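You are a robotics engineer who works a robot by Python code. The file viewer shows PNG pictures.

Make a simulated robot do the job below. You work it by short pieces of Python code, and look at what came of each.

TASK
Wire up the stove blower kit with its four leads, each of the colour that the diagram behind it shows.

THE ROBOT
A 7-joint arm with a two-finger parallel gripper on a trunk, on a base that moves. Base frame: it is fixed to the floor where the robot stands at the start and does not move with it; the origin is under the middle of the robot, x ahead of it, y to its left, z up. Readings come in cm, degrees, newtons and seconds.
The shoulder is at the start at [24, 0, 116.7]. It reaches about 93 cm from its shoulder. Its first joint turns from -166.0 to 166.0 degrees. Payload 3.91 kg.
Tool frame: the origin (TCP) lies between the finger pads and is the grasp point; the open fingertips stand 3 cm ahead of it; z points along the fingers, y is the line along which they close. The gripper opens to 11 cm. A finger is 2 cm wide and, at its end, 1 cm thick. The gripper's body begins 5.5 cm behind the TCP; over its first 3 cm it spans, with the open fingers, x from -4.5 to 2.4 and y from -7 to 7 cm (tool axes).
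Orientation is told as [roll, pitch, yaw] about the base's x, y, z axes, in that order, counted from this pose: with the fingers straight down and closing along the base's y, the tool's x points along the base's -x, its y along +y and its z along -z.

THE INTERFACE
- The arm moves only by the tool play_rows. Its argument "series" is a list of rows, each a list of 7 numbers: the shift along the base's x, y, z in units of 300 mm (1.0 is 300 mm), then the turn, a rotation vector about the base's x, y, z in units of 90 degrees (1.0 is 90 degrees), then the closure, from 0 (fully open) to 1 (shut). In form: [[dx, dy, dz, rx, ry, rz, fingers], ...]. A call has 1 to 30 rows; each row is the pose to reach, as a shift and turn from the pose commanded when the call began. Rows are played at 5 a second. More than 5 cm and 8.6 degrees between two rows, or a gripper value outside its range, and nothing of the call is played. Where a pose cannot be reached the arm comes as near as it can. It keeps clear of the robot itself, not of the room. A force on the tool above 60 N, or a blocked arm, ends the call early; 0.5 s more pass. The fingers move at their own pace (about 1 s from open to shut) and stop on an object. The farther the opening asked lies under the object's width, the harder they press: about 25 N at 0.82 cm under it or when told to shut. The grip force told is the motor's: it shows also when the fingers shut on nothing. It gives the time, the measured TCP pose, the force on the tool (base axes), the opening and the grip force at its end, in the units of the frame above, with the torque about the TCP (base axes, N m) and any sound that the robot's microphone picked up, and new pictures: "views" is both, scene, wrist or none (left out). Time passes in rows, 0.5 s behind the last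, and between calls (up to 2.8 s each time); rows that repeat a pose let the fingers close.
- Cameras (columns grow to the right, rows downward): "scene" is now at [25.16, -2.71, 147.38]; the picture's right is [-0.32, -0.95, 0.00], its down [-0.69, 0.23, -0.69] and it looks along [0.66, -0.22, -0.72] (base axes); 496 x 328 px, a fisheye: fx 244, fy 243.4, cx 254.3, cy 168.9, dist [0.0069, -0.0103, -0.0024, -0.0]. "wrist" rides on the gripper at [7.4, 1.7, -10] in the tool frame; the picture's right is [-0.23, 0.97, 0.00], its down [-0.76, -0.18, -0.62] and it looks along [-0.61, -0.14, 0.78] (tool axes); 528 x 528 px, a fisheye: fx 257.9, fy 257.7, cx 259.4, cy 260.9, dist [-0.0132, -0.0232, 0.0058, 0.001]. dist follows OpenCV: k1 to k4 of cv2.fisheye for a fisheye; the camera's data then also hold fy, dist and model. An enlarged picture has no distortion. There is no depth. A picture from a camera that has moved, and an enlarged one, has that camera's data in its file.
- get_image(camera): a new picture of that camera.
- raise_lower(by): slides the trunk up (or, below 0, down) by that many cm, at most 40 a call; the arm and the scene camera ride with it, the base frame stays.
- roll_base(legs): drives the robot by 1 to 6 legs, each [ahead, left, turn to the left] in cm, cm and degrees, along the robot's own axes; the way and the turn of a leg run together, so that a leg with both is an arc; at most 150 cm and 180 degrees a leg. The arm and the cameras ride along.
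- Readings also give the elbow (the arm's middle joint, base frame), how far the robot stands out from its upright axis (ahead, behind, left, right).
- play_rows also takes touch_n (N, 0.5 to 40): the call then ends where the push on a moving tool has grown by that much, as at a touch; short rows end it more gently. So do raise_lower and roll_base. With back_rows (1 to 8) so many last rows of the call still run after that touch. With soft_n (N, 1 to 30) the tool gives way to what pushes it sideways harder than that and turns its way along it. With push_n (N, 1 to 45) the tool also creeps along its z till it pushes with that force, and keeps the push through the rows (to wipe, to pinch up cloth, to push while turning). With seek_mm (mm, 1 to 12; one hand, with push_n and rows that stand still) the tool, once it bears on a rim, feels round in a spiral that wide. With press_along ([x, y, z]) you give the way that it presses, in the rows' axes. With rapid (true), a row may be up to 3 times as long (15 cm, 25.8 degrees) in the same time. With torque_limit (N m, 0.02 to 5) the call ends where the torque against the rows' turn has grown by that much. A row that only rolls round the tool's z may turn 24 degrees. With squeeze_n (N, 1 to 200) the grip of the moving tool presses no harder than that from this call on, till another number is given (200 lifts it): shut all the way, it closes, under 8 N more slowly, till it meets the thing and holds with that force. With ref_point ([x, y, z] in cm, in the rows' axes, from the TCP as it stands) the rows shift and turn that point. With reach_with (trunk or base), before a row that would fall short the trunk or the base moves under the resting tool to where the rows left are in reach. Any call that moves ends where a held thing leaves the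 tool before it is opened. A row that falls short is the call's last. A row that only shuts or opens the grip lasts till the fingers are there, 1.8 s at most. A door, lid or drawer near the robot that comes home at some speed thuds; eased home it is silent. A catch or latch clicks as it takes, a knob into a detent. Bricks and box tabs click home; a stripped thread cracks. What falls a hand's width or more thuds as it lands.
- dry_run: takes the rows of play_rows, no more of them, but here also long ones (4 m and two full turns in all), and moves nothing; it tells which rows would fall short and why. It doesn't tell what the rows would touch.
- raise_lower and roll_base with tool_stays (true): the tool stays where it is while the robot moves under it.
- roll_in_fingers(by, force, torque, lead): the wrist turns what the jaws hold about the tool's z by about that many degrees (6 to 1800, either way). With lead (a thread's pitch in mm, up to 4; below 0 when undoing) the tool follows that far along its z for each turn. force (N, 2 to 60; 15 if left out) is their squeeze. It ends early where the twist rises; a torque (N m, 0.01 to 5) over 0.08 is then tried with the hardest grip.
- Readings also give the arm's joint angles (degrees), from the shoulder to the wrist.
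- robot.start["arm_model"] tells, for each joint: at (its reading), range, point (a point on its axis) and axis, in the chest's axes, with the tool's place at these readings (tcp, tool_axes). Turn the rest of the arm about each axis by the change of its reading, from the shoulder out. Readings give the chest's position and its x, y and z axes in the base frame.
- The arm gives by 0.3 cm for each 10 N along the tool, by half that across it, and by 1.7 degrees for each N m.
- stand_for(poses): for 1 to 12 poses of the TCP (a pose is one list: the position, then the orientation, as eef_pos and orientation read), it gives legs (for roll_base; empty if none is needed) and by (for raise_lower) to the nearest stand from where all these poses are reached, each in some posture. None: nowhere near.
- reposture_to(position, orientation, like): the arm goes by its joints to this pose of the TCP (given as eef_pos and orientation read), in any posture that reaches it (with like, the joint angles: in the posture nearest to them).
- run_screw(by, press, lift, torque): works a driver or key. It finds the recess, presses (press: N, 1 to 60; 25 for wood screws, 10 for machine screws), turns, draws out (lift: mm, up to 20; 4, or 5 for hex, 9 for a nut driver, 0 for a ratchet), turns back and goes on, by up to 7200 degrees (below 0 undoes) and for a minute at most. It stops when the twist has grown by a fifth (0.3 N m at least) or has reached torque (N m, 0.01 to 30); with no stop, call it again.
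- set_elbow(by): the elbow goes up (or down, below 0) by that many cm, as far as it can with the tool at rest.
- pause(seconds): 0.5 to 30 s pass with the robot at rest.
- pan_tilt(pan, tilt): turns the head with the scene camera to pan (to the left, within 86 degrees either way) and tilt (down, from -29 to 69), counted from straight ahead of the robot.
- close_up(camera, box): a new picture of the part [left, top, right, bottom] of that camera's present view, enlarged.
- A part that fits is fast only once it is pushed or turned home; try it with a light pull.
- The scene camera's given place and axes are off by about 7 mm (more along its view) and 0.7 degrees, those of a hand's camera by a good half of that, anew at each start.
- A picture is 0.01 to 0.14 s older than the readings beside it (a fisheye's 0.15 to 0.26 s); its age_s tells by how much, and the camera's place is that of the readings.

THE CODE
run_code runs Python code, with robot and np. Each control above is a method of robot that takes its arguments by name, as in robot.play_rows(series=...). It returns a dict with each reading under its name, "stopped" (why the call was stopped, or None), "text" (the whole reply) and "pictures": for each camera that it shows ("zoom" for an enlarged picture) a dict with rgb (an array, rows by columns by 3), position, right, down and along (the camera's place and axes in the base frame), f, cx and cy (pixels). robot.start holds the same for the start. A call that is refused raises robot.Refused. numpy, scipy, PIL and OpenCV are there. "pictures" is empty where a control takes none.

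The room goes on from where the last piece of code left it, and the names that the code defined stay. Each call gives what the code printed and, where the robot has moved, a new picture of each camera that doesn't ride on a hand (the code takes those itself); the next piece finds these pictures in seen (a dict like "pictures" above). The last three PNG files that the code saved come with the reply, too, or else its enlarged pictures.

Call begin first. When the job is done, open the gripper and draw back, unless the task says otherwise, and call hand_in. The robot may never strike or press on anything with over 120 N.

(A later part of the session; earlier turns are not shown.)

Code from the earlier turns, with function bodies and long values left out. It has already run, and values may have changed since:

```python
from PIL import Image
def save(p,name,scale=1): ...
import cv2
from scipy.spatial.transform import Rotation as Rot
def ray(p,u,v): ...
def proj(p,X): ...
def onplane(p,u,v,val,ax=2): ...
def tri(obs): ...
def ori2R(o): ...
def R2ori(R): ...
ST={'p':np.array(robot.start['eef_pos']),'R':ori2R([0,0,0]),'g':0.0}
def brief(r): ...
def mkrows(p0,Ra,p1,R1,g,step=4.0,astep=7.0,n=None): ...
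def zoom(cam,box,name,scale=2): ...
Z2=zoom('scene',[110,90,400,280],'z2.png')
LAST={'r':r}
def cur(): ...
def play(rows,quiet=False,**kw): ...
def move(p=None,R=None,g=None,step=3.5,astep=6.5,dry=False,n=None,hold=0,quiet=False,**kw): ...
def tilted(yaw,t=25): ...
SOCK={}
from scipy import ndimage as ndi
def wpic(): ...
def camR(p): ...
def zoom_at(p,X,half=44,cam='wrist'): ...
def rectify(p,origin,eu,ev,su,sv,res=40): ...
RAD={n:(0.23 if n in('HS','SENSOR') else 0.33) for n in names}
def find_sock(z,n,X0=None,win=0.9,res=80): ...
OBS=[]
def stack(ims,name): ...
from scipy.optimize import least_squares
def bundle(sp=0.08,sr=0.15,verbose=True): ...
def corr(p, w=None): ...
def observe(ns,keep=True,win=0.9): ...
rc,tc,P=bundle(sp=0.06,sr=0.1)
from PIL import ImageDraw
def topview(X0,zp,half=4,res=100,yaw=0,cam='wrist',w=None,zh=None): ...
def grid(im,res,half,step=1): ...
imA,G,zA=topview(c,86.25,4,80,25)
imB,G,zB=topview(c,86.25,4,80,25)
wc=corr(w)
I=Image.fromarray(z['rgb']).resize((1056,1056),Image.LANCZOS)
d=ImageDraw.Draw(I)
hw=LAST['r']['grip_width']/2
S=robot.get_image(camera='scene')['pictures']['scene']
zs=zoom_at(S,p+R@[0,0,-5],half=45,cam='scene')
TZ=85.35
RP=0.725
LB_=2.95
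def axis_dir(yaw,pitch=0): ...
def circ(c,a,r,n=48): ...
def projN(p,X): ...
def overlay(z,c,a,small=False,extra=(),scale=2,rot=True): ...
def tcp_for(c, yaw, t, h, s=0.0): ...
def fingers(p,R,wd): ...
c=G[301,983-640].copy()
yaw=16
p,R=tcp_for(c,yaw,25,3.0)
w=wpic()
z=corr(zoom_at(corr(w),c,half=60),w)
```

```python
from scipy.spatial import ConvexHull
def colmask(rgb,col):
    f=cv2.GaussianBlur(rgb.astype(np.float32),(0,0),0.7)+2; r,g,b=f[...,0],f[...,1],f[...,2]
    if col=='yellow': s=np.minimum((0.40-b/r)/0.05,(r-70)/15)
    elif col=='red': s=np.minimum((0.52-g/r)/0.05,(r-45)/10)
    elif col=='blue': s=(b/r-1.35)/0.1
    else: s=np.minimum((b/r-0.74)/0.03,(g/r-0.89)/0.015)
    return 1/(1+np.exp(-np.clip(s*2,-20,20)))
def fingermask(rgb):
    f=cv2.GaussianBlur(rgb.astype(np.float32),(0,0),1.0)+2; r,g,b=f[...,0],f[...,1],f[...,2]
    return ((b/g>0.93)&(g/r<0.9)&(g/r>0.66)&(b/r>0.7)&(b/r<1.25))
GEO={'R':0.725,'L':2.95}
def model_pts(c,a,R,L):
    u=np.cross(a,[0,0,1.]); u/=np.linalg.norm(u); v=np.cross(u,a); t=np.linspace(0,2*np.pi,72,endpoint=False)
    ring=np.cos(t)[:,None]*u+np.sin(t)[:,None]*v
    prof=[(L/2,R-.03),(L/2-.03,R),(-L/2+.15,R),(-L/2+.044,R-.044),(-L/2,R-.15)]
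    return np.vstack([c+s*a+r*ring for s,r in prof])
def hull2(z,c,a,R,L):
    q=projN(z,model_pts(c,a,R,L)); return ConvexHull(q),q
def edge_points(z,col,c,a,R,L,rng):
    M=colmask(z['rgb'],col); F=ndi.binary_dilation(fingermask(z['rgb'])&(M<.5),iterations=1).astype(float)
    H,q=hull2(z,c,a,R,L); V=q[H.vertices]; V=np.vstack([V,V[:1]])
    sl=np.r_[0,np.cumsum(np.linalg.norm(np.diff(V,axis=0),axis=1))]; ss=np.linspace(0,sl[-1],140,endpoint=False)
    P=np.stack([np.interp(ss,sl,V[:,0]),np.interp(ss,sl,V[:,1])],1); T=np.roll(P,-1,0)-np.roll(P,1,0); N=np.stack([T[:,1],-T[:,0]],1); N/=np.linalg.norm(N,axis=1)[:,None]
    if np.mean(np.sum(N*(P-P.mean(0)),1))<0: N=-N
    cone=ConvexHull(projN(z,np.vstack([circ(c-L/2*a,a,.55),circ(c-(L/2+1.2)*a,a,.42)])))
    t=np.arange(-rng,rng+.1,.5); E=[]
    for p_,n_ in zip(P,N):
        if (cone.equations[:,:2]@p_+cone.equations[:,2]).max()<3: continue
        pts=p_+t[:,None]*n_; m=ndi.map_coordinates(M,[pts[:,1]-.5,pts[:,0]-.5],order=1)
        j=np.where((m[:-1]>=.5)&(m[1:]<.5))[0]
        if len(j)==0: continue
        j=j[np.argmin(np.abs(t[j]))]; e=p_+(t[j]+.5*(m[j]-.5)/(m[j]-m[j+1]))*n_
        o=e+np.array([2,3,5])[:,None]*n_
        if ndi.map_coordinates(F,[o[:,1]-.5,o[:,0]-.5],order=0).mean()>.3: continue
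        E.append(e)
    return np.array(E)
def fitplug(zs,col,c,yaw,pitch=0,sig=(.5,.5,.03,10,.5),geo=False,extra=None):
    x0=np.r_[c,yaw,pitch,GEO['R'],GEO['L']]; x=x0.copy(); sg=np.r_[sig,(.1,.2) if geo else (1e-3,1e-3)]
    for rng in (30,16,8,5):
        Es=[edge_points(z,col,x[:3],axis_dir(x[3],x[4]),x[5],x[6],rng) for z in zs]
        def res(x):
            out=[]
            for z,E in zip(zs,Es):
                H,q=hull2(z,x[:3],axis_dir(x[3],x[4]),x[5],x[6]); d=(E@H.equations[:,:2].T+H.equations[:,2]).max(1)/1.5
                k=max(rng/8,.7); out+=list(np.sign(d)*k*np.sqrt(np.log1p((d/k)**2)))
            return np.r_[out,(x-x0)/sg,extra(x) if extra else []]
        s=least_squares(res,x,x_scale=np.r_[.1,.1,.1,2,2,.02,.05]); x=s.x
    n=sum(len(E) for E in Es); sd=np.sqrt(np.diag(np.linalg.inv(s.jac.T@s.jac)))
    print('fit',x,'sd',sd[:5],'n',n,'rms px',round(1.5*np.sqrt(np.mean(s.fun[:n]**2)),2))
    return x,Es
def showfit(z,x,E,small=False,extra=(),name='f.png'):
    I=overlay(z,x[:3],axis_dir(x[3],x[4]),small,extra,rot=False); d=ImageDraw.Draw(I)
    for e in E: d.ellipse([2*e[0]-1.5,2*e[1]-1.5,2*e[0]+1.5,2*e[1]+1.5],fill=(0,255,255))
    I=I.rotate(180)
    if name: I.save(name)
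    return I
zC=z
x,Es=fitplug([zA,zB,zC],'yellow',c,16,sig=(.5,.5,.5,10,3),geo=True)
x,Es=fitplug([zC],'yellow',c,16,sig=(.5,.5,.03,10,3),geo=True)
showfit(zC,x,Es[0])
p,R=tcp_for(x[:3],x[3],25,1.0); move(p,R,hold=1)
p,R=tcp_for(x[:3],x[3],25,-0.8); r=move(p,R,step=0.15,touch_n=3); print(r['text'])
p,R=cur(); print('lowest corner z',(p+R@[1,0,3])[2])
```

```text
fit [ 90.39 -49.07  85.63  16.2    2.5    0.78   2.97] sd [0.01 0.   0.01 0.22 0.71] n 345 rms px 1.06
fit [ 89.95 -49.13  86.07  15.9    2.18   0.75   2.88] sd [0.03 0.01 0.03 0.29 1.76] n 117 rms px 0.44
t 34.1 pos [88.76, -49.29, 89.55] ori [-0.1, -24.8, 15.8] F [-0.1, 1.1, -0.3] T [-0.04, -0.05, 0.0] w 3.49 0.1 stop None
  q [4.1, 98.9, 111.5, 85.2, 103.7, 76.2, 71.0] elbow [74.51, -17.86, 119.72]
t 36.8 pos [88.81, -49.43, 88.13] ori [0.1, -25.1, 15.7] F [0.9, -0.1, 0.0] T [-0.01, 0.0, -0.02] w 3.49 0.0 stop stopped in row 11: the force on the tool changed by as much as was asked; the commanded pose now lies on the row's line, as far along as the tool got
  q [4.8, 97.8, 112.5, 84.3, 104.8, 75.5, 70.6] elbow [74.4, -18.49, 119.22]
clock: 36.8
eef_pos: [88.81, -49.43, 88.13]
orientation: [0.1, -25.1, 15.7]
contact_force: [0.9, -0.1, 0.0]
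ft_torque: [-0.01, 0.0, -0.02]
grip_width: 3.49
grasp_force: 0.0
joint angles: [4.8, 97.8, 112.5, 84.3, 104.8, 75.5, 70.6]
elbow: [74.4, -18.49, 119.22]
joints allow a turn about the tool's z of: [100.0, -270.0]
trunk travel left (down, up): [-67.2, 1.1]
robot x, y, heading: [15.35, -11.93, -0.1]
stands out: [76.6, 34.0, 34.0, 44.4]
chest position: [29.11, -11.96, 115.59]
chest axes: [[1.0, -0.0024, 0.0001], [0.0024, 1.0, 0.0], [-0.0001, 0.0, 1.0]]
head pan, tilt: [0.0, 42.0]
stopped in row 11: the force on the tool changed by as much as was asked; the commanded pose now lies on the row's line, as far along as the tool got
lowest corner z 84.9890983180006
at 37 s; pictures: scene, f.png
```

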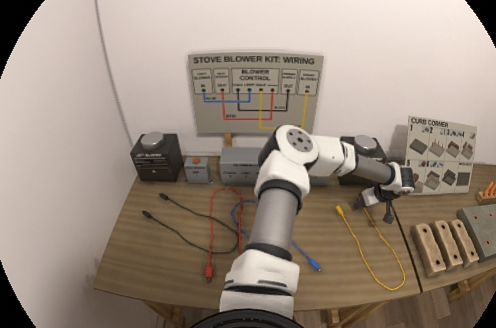

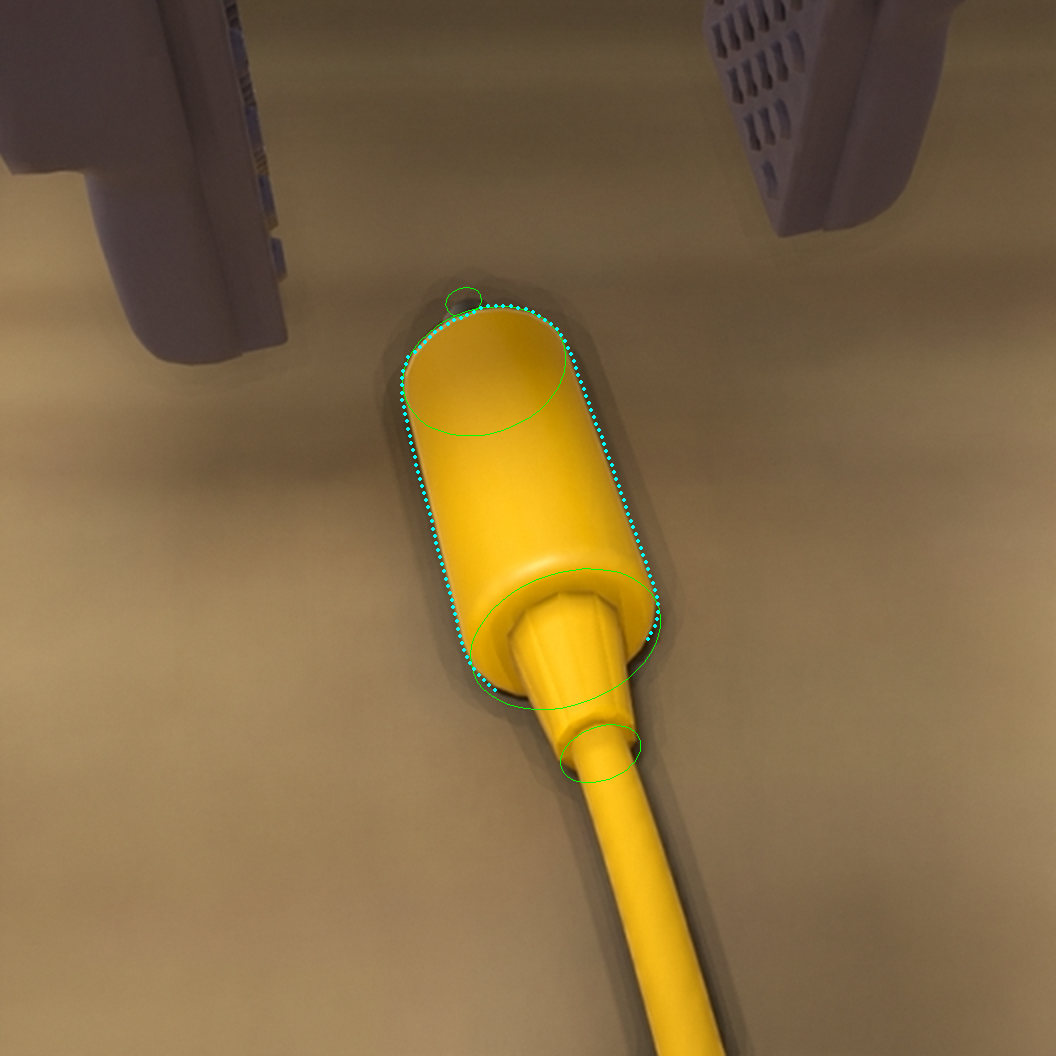

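```python
TZ=85.05; GEO.update(R=0.755,L=2.95); RP=0.755
def plugzoom(c,half=60):
    w=wpic(); return corr(zoom_at(corr(w),c,half=half),w)
p,R=cur(); move(p+[0,0,0.1],R,hold=1)
c=np.array([90.2,-49.1,TZ+RP]); z1=plugzoom(c); x1,Es=fitplug([z1],'yellow',c,16,sig=(.5,.5,.03,10,.5),geo=True)
p,R=cur(); print('in tool',R.T@(x1[:3]-p),R.T@axis_dir(x1[3],x1[4]))
I1=showfit(z1,x1,Es[0],name=None)
r=play([[0,0,0,0,0,0,0.8]]*2+[[0,0,0,0,0,0,1]]*5)
z2=plugzoom(c); x2,Es=fitplug([z2],'yellow',x1[:3],16,sig=(.5,.5,.03,10,.5))
p,R=cur(); print('in tool',R.T@(x2[:3]-p),R.T@axis_dir(x2[3],x2[4]))
I2=showfit(z2,x2,Es[0],name=None)
Image.fromarray(np.hstack([I1,I2])).resize((1584,792),Image.LANCZOS).save('f.png')
```

```text
t 37.5 pos [88.85, -49.35, 88.26] ori [0.1, -25.1, 15.8] F [0.1, -0.4, -0.5] T [0.0, 0.02, 0.0] w 3.51 0.1 stop None
  q [4.8, 97.9, 112.4, 84.5, 104.7, 75.6, 70.5] elbow [74.55, -18.14, 119.31]
fit [ 90.65 -49.12  85.81  15.75   0.07   0.79   3.1 ] sd [0.05 0.01 0.03 0.17 0.47] n 117 rms px 0.41
in tool [-0.59 -0.28  2.98] [-0.91 -0.    0.42]
t 39.9 pos [88.85, -49.34, 88.26] ori [0.1, -25.1, 15.8] F [0.0, -0.6, -0.6] T [0.03, 0.0, 0.0] w 1.37 24.8 stop None
  q [4.8, 97.9, 112.4, 84.5, 104.7, 75.7, 70.5] elbow [74.55, -18.14, 119.31]
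fit [ 90.51 -49.15  85.85  15.62   0.69   0.76   2.95] sd [0.05 0.01 0.03 0.29 0.47] n 77 rms px 1.11
in tool [-0.47 -0.27  2.88] [-0.91 -0.    0.41]
at 40 s; pictures: scene, f.png
```

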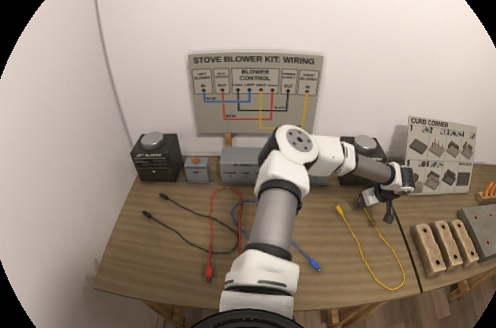

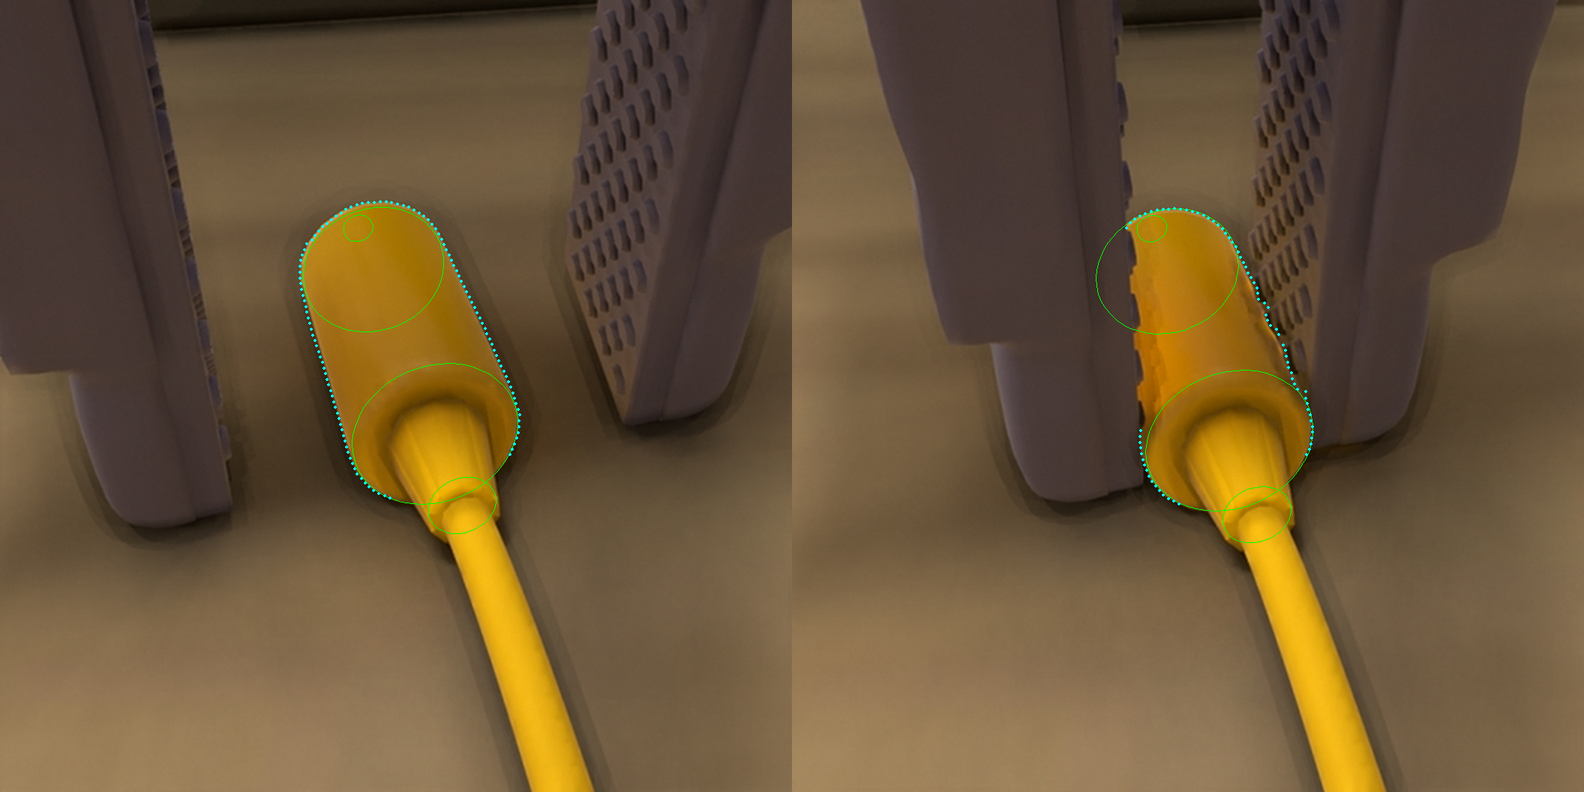

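```python
GEO.update(R=0.76,L=2.97); RP=0.76
x2,Es=fitplug([z2],'yellow',x2[:3],16,sig=(.5,.5,.1,10,.5))
p,R=cur(); H={'c':R.T@(x2[:3]-p),'a':R.T@axis_dir(x2[3],x2[4]),'pl':0.95,'col':'yellow','t':25}; print(H)
AYAW=-0.5
def tip_tool(): return H['c']+H['a']*(GEO['L']/2+H['pl'])
def ins_R():
    R=tilted(AYAW,H['t']); a=R@H['a']; b=axis_dir(AYAW); v=np.cross(a,b)
    return Rot.from_rotvec(v).as_matrix()@R
def tip_pose(X): R=ins_R(); return np.array(X)-R@tip_tool(),R
SOCK['RB']=np.array([99.7,-51.05,89.15])
move(p+[0,0,3.5],R)
move(*tip_pose(SOCK['RB']-2.5*axis_dir(AYAW)),hold=2)
def held_world():
    p,R=cur(); a=R@H['a']; return p+R@H['c'],np.degrees(np.arctan2(a[1],a[0])),np.degrees(np.arcsin(a[2]))
c,yw,pt=held_world(); z3=plugzoom(c+[1,0,0]); x3,Es=fitplug([z3],'yellow',c,yw,pt,sig=(.3,.3,.3,3,1))
p,R=cur(); print('in tool',R.T@(x3[:3]-p),R.T@axis_dir(x3[3],x3[4]))
showfit(z3,x3,Es[0],extra=[circ(SOCK['RB'],axis_dir(0),.36)])
S=robot.get_image(camera='scene')['pictures']['scene']
zs=zoom_at(S,SOCK['RB']-[2,0,0],half=30,cam='scene'); save(zs,'s.png',2)
```

```text
fit [ 90.22 -49.18  86.02  15.86   0.58   0.76   2.97] sd [0.05 0.01 0.04 0.24 0.42] n 77 rms px 0.77
{'c': array([-0.28, -0.22,  2.61]), 'a': array([-0.91,  0.  ,  0.41]), 'pl': 0.95, 'col': 'yellow', 't': 25}
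t 40.7 pos [88.58, -49.58, 91.77] ori [0.1, -25.1, 15.8] F [0.1, -0.3, 0.3] T [0.0, 0.04, -0.01] w 1.37 25.0 stop None
  q [4.1, 100.8, 110.2, 85.7, 102.1, 77.8, 71.5] elbow [74.3, -18.1, 121.23]
t 42.0 pos [93.62, -50.72, 91.34] ori [-0.1, -24.8, -0.4] F [0.1, 0.4, -0.4] T [0.0, -0.01, -0.03] w 1.37 24.6 stop None
  q [3.0, 98.9, 109.9, 78.8, 102.9, 69.0, 93.4] elbow [74.51, -17.65, 119.88]
fit [ 95.06 -50.64  88.99   0.09   1.39   0.76   2.97] sd [0.07 0.01 0.05 0.25 0.65] n 62 rms px 0.75
in tool [-0.32  0.09  2.74] [-0.92  0.01  0.4 ]
at 42 s; pictures: scene, f.png, s.png
```

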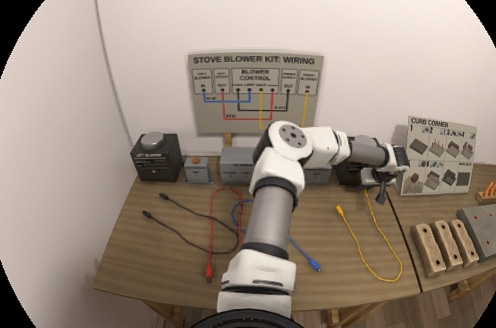

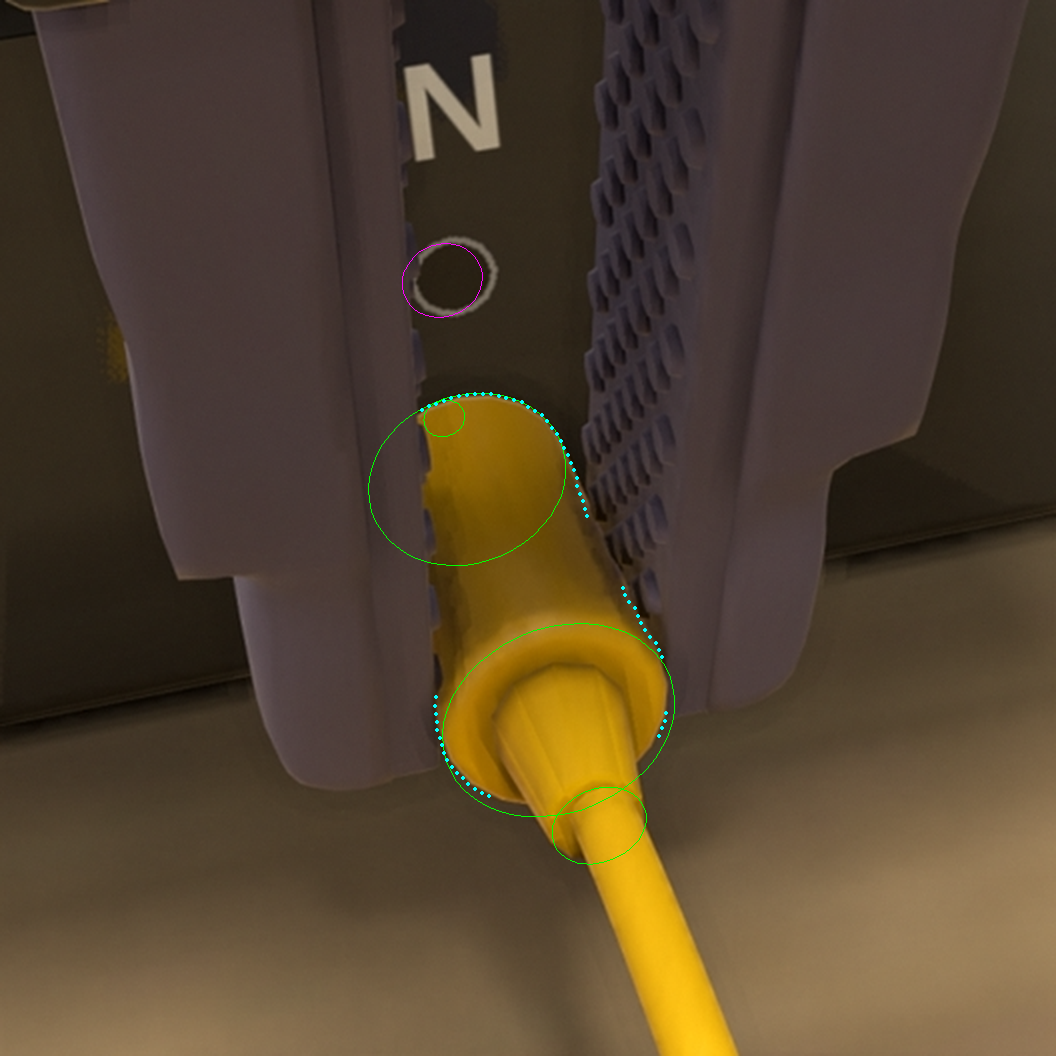

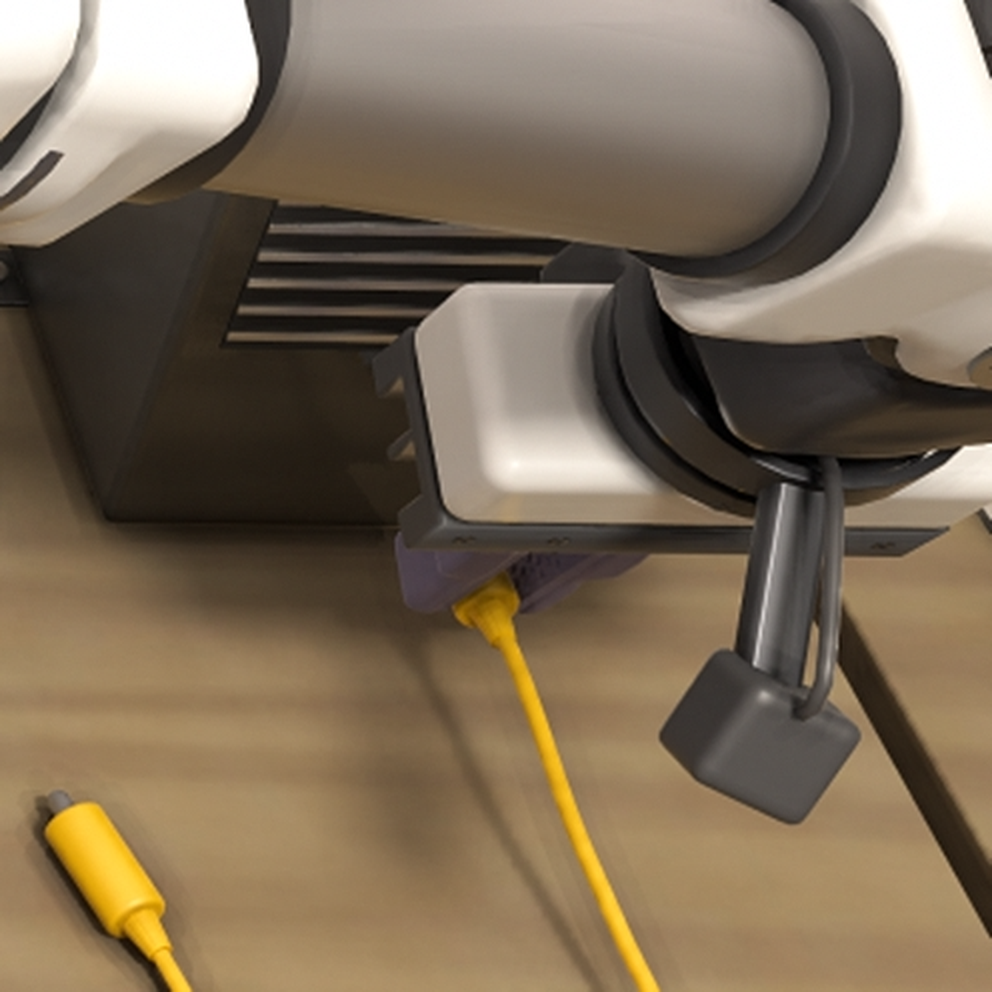

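```python
def measure(n,fit=True,show='f.png',sig=(.3,.3,.3,2,1),win=0.7):
    c,yw,pt=held_world(); z=plugzoom(c+[1,0,0]); p,R=cur()
    x,Es=fitplug([z],H['col'],c,yw,pt,sig=sig)
    print(' in tool',R.T@(x[:3]-p),R.T@axis_dir(x[3],x[4]))
    if fit: H['c']=R.T@(x[:3]-p); H['a']=R.T@axis_dir(x[3],x[4])
    X,sc,r0,vis=find_sock(z,n,win=win)
    tip=p+R@tip_tool(); print(' socket',X,round(sc,2),'tip',tip,'diff',X-tip)
    I=showfit(z,x,Es[0],small=H['pl']>1.2,extra=[circ(X,axis_dir(0),RAD[n]+.1)],name=show)
    return X,tip,sc,z,I
def rel(d,n=None,step=3.0,hold=0,g=None,**kw):
    d=np.array(d,float); n=n or int(max(1,np.ceil(np.linalg.norm(d)/step))); g=ST['g'] if g is None else g
    rows=[list(d*i/n/30)+[0,0,0,g] for i in range(1,n+1)]; return play(rows+[rows[-1]]*hold,**kw)
AX=axis_dir(AYAW)
X,tip,sc,z,I=measure('RB',show=None)
d=X-tip; rel(d-AX*1.6,hold=2)
X,tip,sc,z,I=measure('RB')
```

```text
fit [ 95.07 -50.64  88.98   0.05   1.45   0.76   2.97] sd [0.07 0.01 0.05 0.26 0.68] n 61 rms px 0.79
 in tool [-0.32  0.09  2.75] [-0.92  0.01  0.4 ]
 socket [ 99.7  -51.16  89.17] 0.89 tip [ 97.5  -50.64  89.04] diff [ 2.2  -0.52  0.12]
t 42.6 pos [94.26, -51.03, 91.55] ori [-0.2, -24.9, -0.3] F [0.5, -0.3, -1.3] T [0.01, 0.01, 0.02] w 1.37 24.4 stop None
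  q [4.1, 98.5, 109.8, 76.4, 102.5, 69.0, 94.7] elbow [74.35, -17.81, 119.79]
fit [ 95.68 -51.31  89.08   0.22   1.92   0.76   2.97] sd [0.07 0.01 0.05 0.26 0.67] n 53 rms px 0.64
 in tool [-0.25 -0.26  2.84] [-0.92  0.01  0.39]
 socket [ 99.7  -51.26  89.11] 0.37 tip [ 98.11 -51.3   89.16] diff [ 1.59  0.04 -0.05]
at 43 s; pictures: scene, f.png
```

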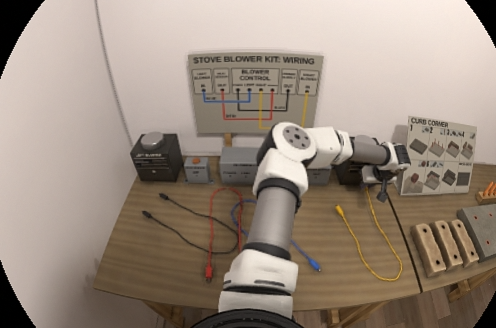

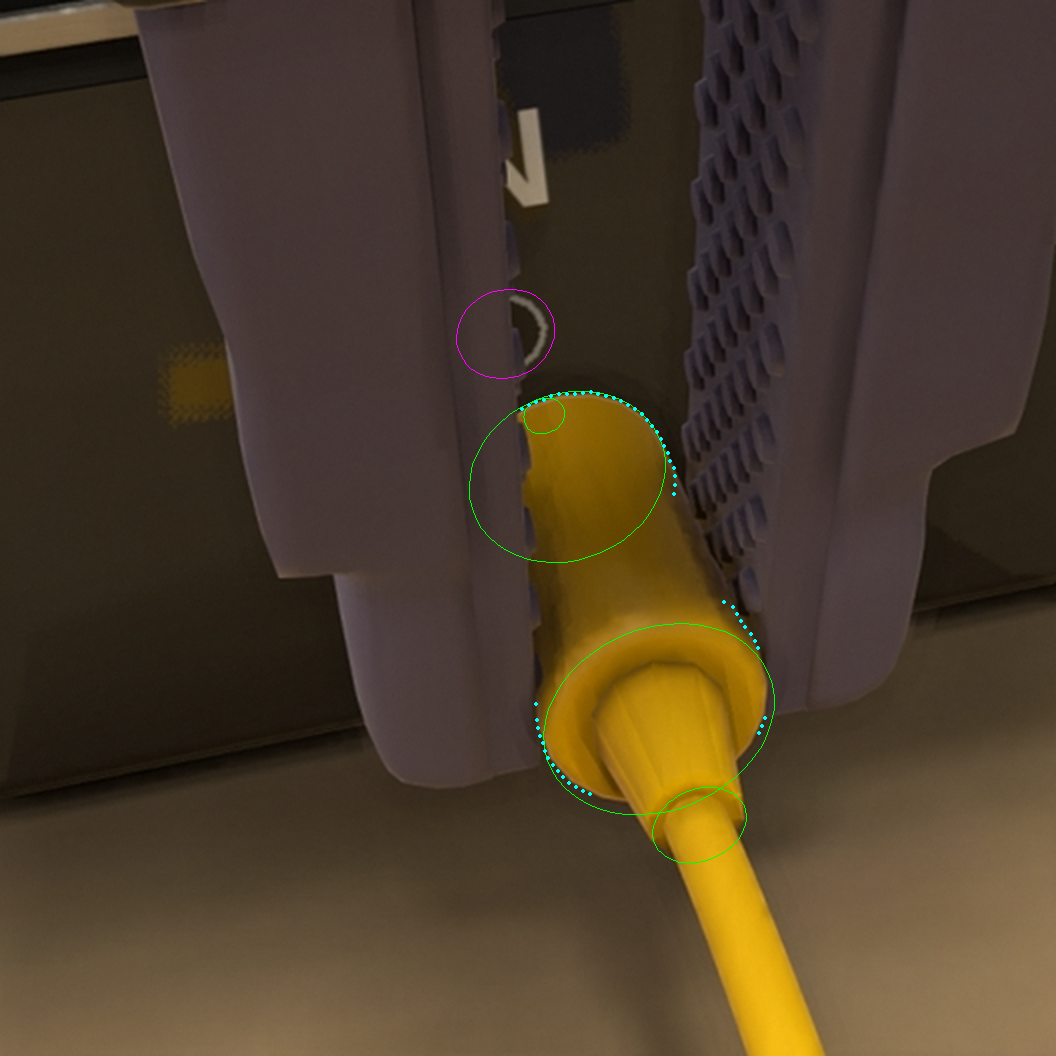

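```python
for o in OBS[::5]:
    p,R=o['tcp']; print(R.T@(o['C']-p), Rot.from_matrix(R.T@o['Rc']).as_rotvec(degrees=True))
w=wpic(); p,R=cur(); print(R.T@(w['position']-p),w['position'])
r=robot.pause(seconds=0.5); brief(r); LAST['r']=r
w=wpic(); p,R=cur(); print(R.T@(w['position']-p),w['position'])
```

```text
[  7.4    1.53 -10.09] [-27.41 -34.44  98.73]
[  7.34   1.77 -10.18] [-27.43 -34.5   98.68]
[  7.34   1.7  -10.11] [-27.39 -34.46  98.82]
[  7.3    1.75 -10.01] [-27.51 -34.32  98.69]
[  7.3    1.75 -10.01] [-27.51 -34.32  98.69]
[  7.38   1.7  -10.13] [-27.46 -34.43  98.81]
[  7.46   1.69 -10.04] [-27.42 -34.58  98.73]
[ 7.32  1.76 -9.96] [-27.34 -34.6   98.7 ]
[  7.31   1.63 -10.01] [-27.48 -34.57  98.75]
[ 7.38  1.72 -9.99] [-27.31 -34.42  98.77]
[ 7.38  1.72 -9.99] [-27.31 -34.42  98.77]
[  7.43   1.74 -10.02] [-27.61 -34.59  98.59]
[ 7.4   1.49 -9.98] [ 83.36 -49.45  97.48]
t 43.2 pos [94.27, -51.03, 91.56] ori [-0.1, -24.9, -0.3] F [0.2, 1.0, -0.2] T [0.0, 0.01, 0.05] w 1.37 25.0 stop None
  q [4.1, 98.5, 109.8, 76.5, 102.5, 69.0, 94.6] elbow [74.35, -17.81, 119.79]
[ 7.4   1.51 -9.97] [ 83.37 -49.45  97.49]
at 43 s; pictures: scene
```

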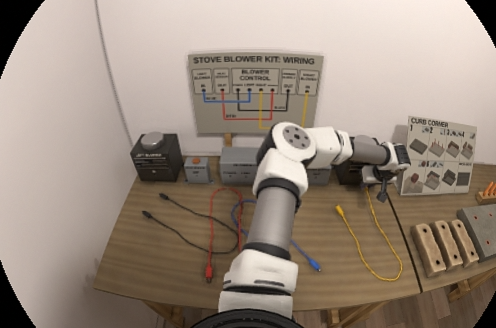

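```python
MR=Rot.from_matrix([o['tcp'][1].T@o['Rc'] for o in OBS]).mean().as_matrix(); MP=np.array([7.39,1.69,-10.03])
def cam_tcp(w):
    R=camR(w)@MR.T; return np.array(w['position'])-R@MP,R
pa,_=cam_tcp(wpic())
rel(AX*0.9+[0,0.04,-0.04],hold=1)
pb,_=cam_tcp(wpic())
r=rel(AX*1.8,n=18,touch_n=3)
pc,_=cam_tcp(wpic()); print(pb-pa,pc-pa); print(r['text'])
z=plugzoom(SOCK['RB']-[1.5,0,0]); overlay(z,None,None).save('f.png')
```

```text
t 43.8 pos [95.15, -51.08, 91.34] ori [-0.2, -24.7, -0.3] F [-0.1, -0.9, 0.6] T [-0.05, 0.05, -0.02] w 1.37 24.8 stop None
  q [4.3, 98.1, 109.8, 74.6, 102.2, 68.6, 96.2] elbow [74.35, -18.15, 119.64]
t 46.5 pos [95.92, -51.07, 91.43] ori [-0.3, -24.8, -0.3] F [0.5, 1.1, 0.0] T [-0.01, -0.01, 0.01] w 1.37 25.4 stop stopped in row 11: the force on the tool changed by as much as was asked; the commanded pose now lies on the row's line, as far along as the tool got
  q [4.8, 97.7, 109.8, 72.5, 101.9, 68.4, 97.8] elbow [74.56, -18.52, 119.1]
[ 0.83  0.03 -0.21] [1.75 0.07 0.  ]
clock: 46.5
eef_pos: [95.92, -51.07, 91.43]
orientation: [-0.3, -24.8, -0.3]
contact_force: [0.5, 1.1, 0.0]
ft_torque: [-0.01, -0.01, 0.01]
grip_width: 1.37
grasp_force: 25.4
joint angles: [4.8, 97.7, 109.8, 72.5, 101.9, 68.4, 97.8]
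elbow: [74.56, -18.52, 119.1]
joints allow a turn about the tool's z of: [70.0, -300.0]
trunk travel left (down, up): [-67.2, 1.1]
robot x, y, heading: [15.35, -11.93, -0.1]
stands out: [83.1, 34.0, 34.0, 44.4]
chest position: [29.12, -11.96, 115.59]
chest axes: [[1.0, -0.0024, 0.0], [0.0024, 1.0, 0.0], [0.0, 0.0, 1.0]]
head pan, tilt: [0.0, 42.0]
stopped in row 11: the force on the tool changed by as much as was asked; the commanded pose now lies on the row's line, as far along as the tool got
at 46 s; pictures: scene, f.png
```

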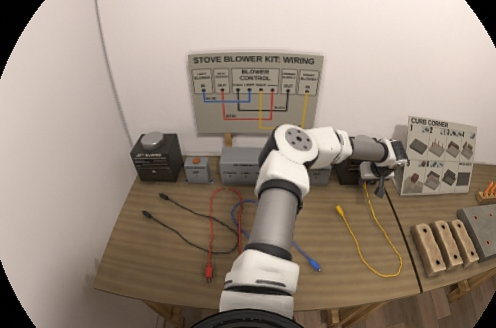

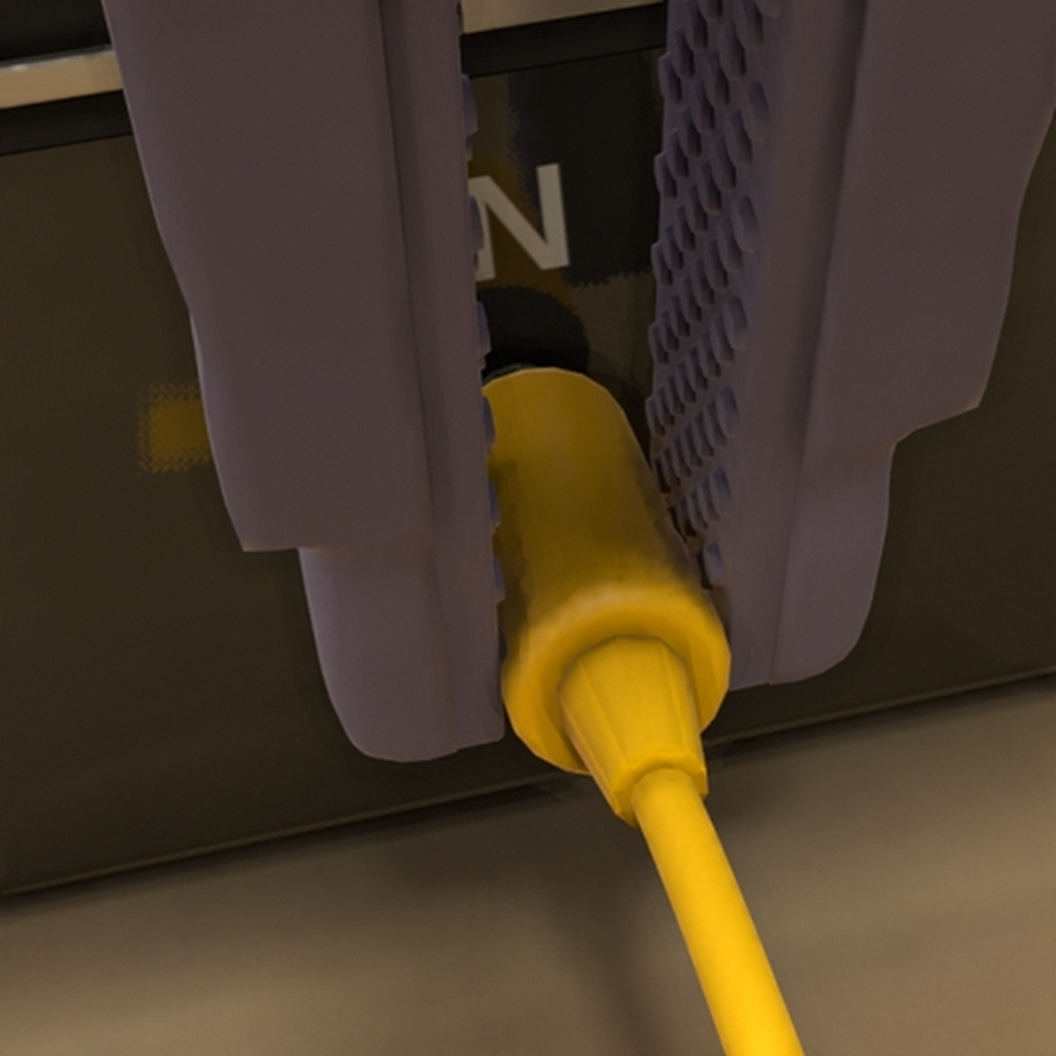

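```python
r=play([[0,0,0,0,0,0,1]]*8,push_n=15,seek_mm=3,press_along=list(AX)); print(r['text'])
pd,_=cam_tcp(wpic()); print(pd-pc)
z=plugzoom(SOCK['RB']-[1.5,0,0]); overlay(z,None,None).save('f.png')
```

```text
t 50.1 pos [96.95, -51.13, 91.72] ori [0.8, -20.9, 0.0] F [0.4, -0.9, 0.5] T [-0.03, -0.02, -0.03] w 1.37 25.5 stop stopped in row 8: it sank and bears again, or is held from two sides; the commanded pose is now the measured one
  q [6.6, 96.5, 108.4, 66.0, 97.4, 70.8, 103.8] elbow [74.17, -19.55, 118.51]
clock: 50.1
eef_pos: [96.95, -51.13, 91.72]
orientation: [0.8, -20.9, 0.0]
contact_force: [0.4, -0.9, 0.5]
mean force: [-7.68, 1.27, 1.43]
ft_torque: [-0.03, -0.02, -0.03]
grip_width: 1.37
grasp_force: 25.5
joint angles: [6.6, 96.5, 108.4, 66.0, 97.4, 70.8, 103.8]
elbow: [74.17, -19.55, 118.51]
joints allow a turn about the tool's z of: [60.0, -280.0]
the tool went since the first touch: [0.77, -0.07, 0.17]
trunk travel left (down, up): [-67.2, 1.1]
robot x, y, heading: [15.37, -11.93, -0.1]
stands out: [84.0, 34.0, 34.0, 44.7]
chest position: [29.12, -11.95, 115.6]
chest axes: [[1.0, -0.002, 0.0003], [0.002, 1.0, -0.0001], [-0.0003, 0.0001, 1.0]]
head pan, tilt: [0.0, 42.0]
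heard: snap
stopped in row 8: it sank and bears again, or is held from two sides; the commanded pose is now the measured one
[ 0.79 -0.07  0.28]
at 50 s; pictures: scene, f.png
```

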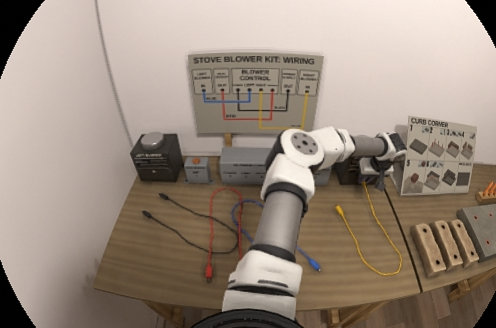

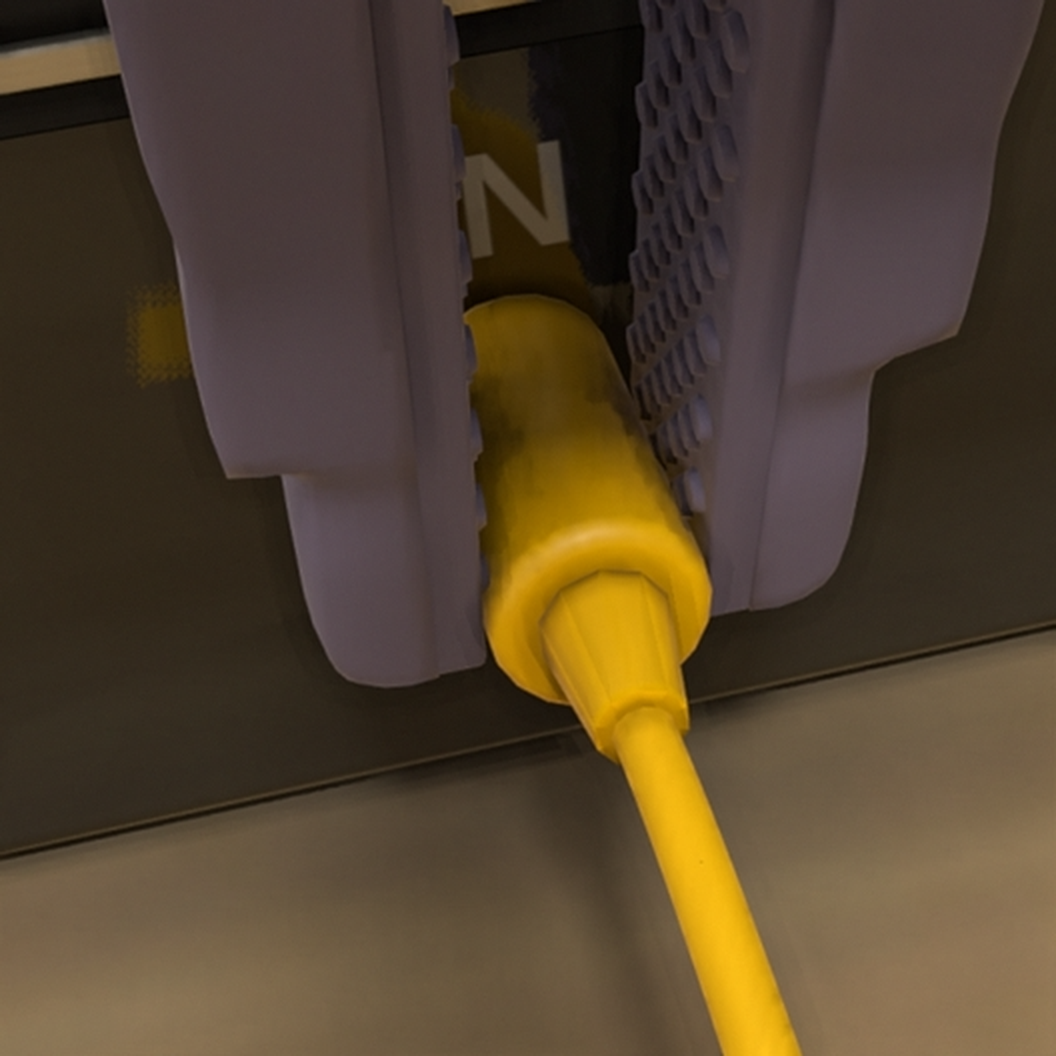

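```python
c,yw,pt=held_world(); print(c,yw,pt)
x,Es=fitplug([z],'yellow',c,yw,pt,sig=(.3,.3,.3,3,4))
r=play([[0,0,0,0,0,0,0.72]]*4)
z=plugzoom(SOCK['RB']-[1.5,0,0]); x,Es=fitplug([z],'yellow',x[:3],x[3],x[4],sig=(.3,.3,.3,3,4))
p,R=cur(); move(p+[-4,0,8],tilted(0,5),hold=1)
w=wpic(); save(w,'w.png',1.5)
zz=plugzoom(SOCK['RB']-[1.5,0,0],half=44); overlay(zz,None,None,extra=[circ(SOCK['RB'],AX,RP),circ(SOCK['RB']-AX*3,AX,RP)]).save('f.png')
S=robot.get_image(camera='scene')['pictures']['scene']
zs=zoom_at(S,SOCK['RB']-[2,0,0],half=20,cam='scene'); save(zs,'s.png',2)
```

```text
[ 98.19 -51.35  89.15] 0.9062045131587173 -2.0652059614975773
fit [ 98.05 -51.22  89.25   2.33  -1.96   0.76   2.97] sd [0.09 0.02 0.07 0.44 1.02] n 45 rms px 0.59
t 51.5 pos [97.0, -51.14, 91.61] ori [0.9, -20.9, 0.0] F [0.0, 0.8, -0.6] T [0.01, -0.04, -0.02] w 3.05 0.2 stop None
  q [6.6, 96.4, 108.4, 65.8, 97.4, 70.7, 103.9] elbow [74.09, -19.67, 118.55]
fit [ 98.25 -51.24  89.1    0.8   -1.63   0.76   2.97] sd [0.05 0.01 0.04 0.23 0.64] n 116 rms px 0.85
t 52.8 pos [92.96, -51.11, 99.5] ori [0.0, -4.8, 0.1] F [0.1, 0.8, 0.0] T [-0.01, -0.01, -0.01] w 3.05 0.1 stop None
  q [6.0, 100.0, 99.4, 62.3, 81.3, 84.6, 112.5] elbow [74.07, -19.25, 121.23]
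at 53 s; pictures: scene, w.png, f.png, s.png
```

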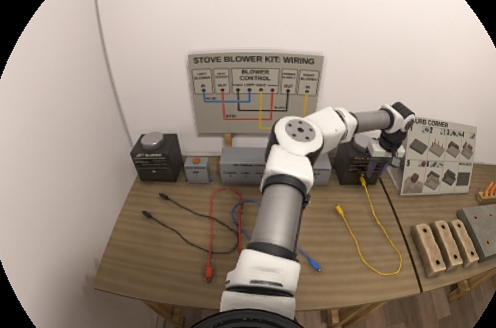

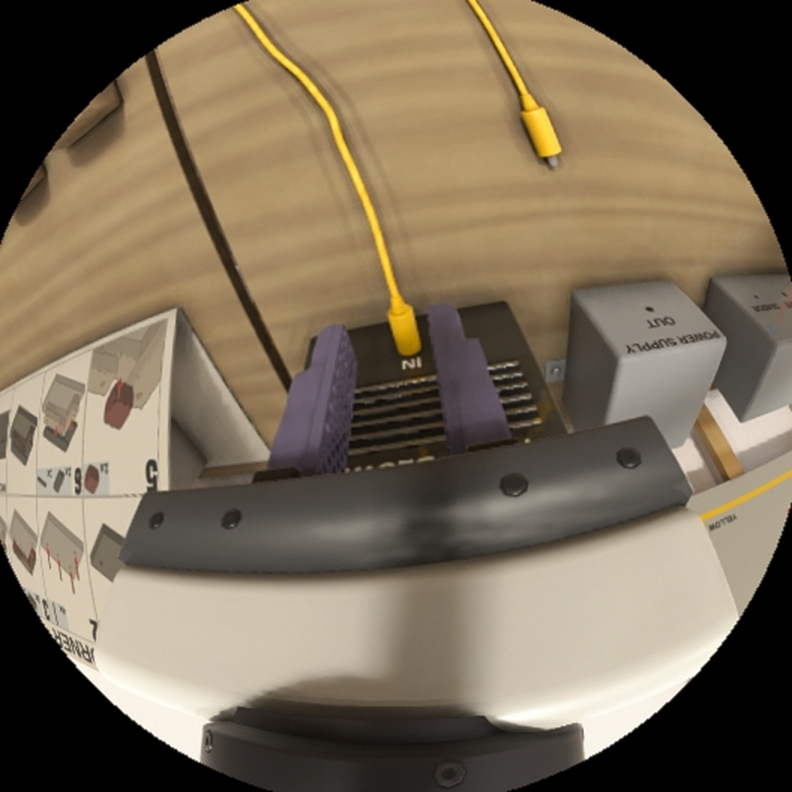

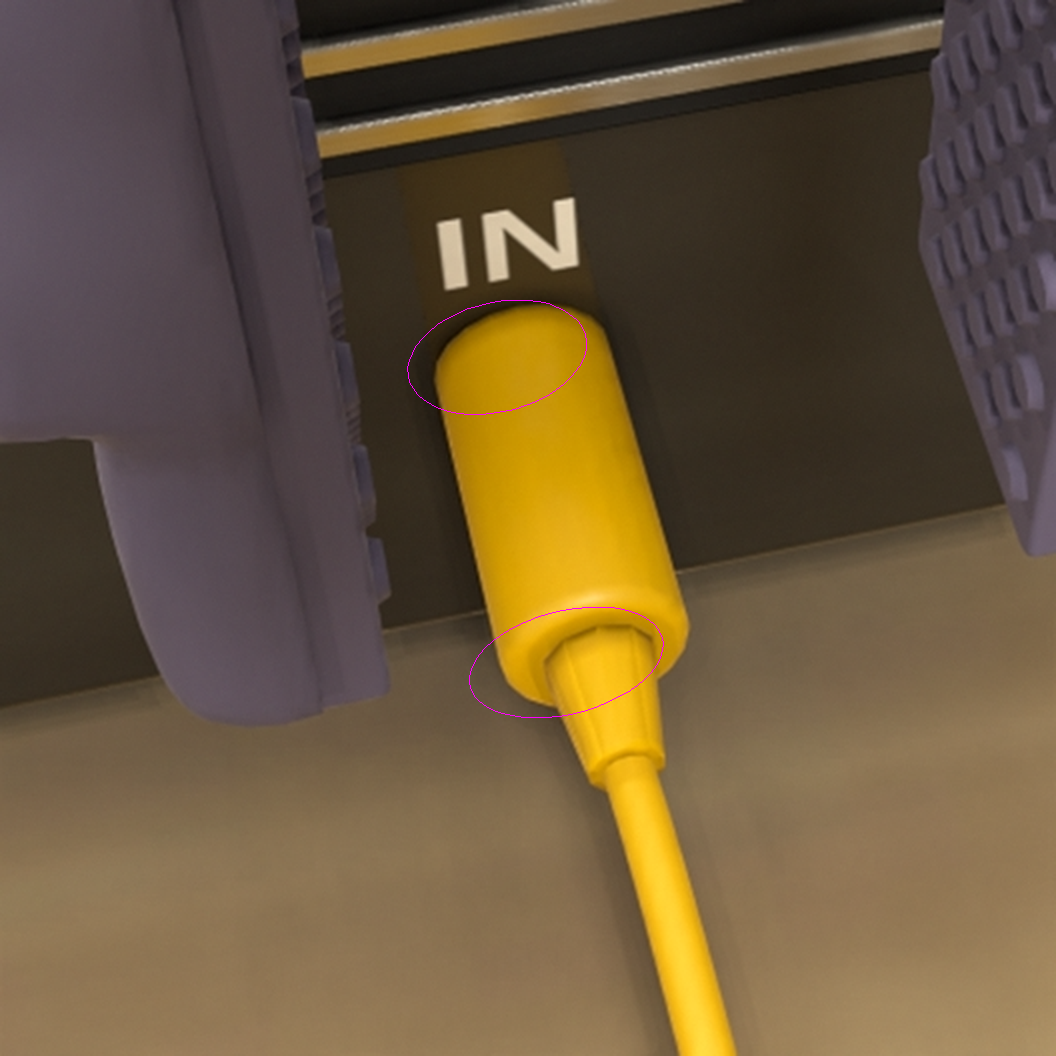

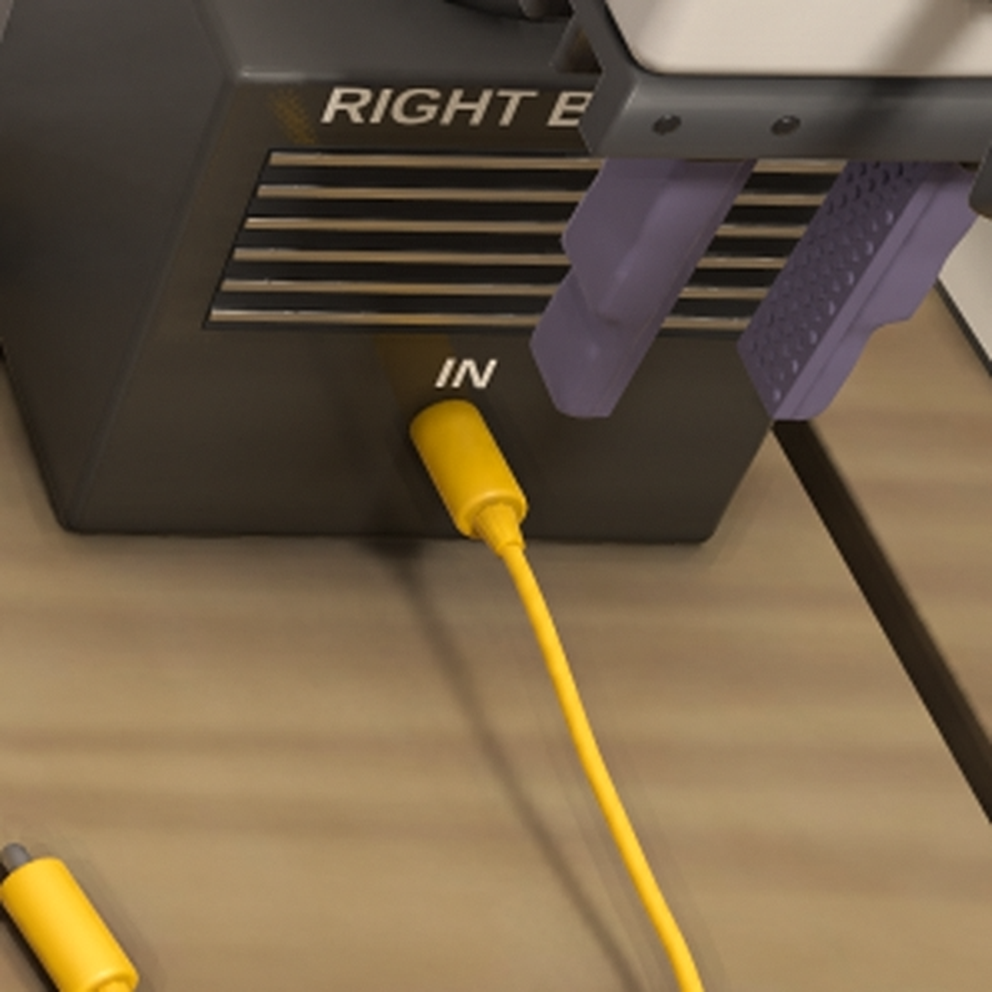

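```python
PZ=85.9; TZ=85.0
def path(wps,g=None,step=3.5,astep=7.0,dry=False,hold=1,**kw):
    # wps: list of (p,R); rows relative to the present pose, played in pieces of 30
    p0,R0_=cur(); g=ST['g'] if g is None else g; seq=[]; pa,Ra=p0,R0_
    for p,R in wps:
        p=np.array(p,float); rv=Rot.from_matrix(R@Ra.T).as_rotvec()
        n=int(max(1,np.ceil(np.linalg.norm(p-pa)/step),np.ceil(np.degrees(np.linalg.norm(rv))/astep)))
        seq+=[(pa+(p-pa)*i/n,Rot.from_rotvec(rv*i/n).as_matrix()@Ra) for i in range(1,n+1)]; pa,Ra=p,R
    seq+=[seq[-1]]*hold
    while seq:
        part,seq=seq[:22],seq[22:]
        rows=[list((p-p0)/30)+list(Rot.from_matrix(R@R0_.T).as_rotvec(degrees=True)/90)+[g] for p,R in part]
        if dry: print(robot.dry_run(series=rows)['text']); continue
        r=play(rows,**kw); p0,R0_=part[-1]
        if r['stopped']: return r
    return None if dry else r
def from_pic(z,front,rear,sc=2):
    f=onplane(z,front[0]/sc,front[1]/sc,PZ); b=onplane(z,rear[0]/sc,rear[1]/sc,PZ); d=f-b
    return (f+b)/2,np.degrees(np.arctan2(d[1],d[0]))
c,yaw=from_pic(Z2,(460,752),(458,719)); print(c,yaw); yaw%=360
p,R=cur()
pg,Rg=tcp_for(c,yaw,15,5.0)
wps=[([85,-42,104],tilted(20,10)),([75,-22,104],tilted(100,10)),(pg+[0,0,5],Rg),(pg,Rg)]
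path(wps,dry=True)
r=path(wps,g=0.68)
z=plugzoom(c); x,Es=fitplug([z],'red',c,yaw,0,sig=(1,1,.03,10,.5)); showfit(z,x,Es[0],True,extra=fingers(*cur(),3.5))
```

```text
[68.47 -9.02 85.9 ] -174.56281880247485
every row is in reach
would fall short: row 7, 8, 9, 10 (row 7: joint 7 at its end (1 is at the shoulder); short by 0.4 cm and 120.0 degrees; another posture of the arm reaches the last pose; with reach_with the robot looks for a place from which the rows are in reach)
t 57.7 pos [72.37, -15.93, 101.48] ori [0.8, -12.3, 139.2] F [0.3, -0.6, -0.1] T [0.01, 0.02, 0.01] w 3.53 0.0 stop None
  q [-55.7, 109.1, 89.1, 128.4, 67.4, 89.1, -30.1] elbow [61.32, 13.82, 127.47]
t 59.9 pos [69.1, -8.7, 93.26] ori [-0.1, -15.2, -174.7] F [0.1, -1.0, 0.5] T [0.02, 0.02, 0.0] w 3.53 0.0 stop None
  q [-70.3, 103.5, 100.9, 132.1, 72.9, 79.8, -62.0] elbow [54.38, 19.77, 123.47]
fit [ 67.43  -9.26  85.86 189.79  -0.29   0.76   2.97] sd [0.03 0.01 0.03 0.34 0.49] n 118 rms px 1.19
at 60 s; pictures: scene, f.png
```

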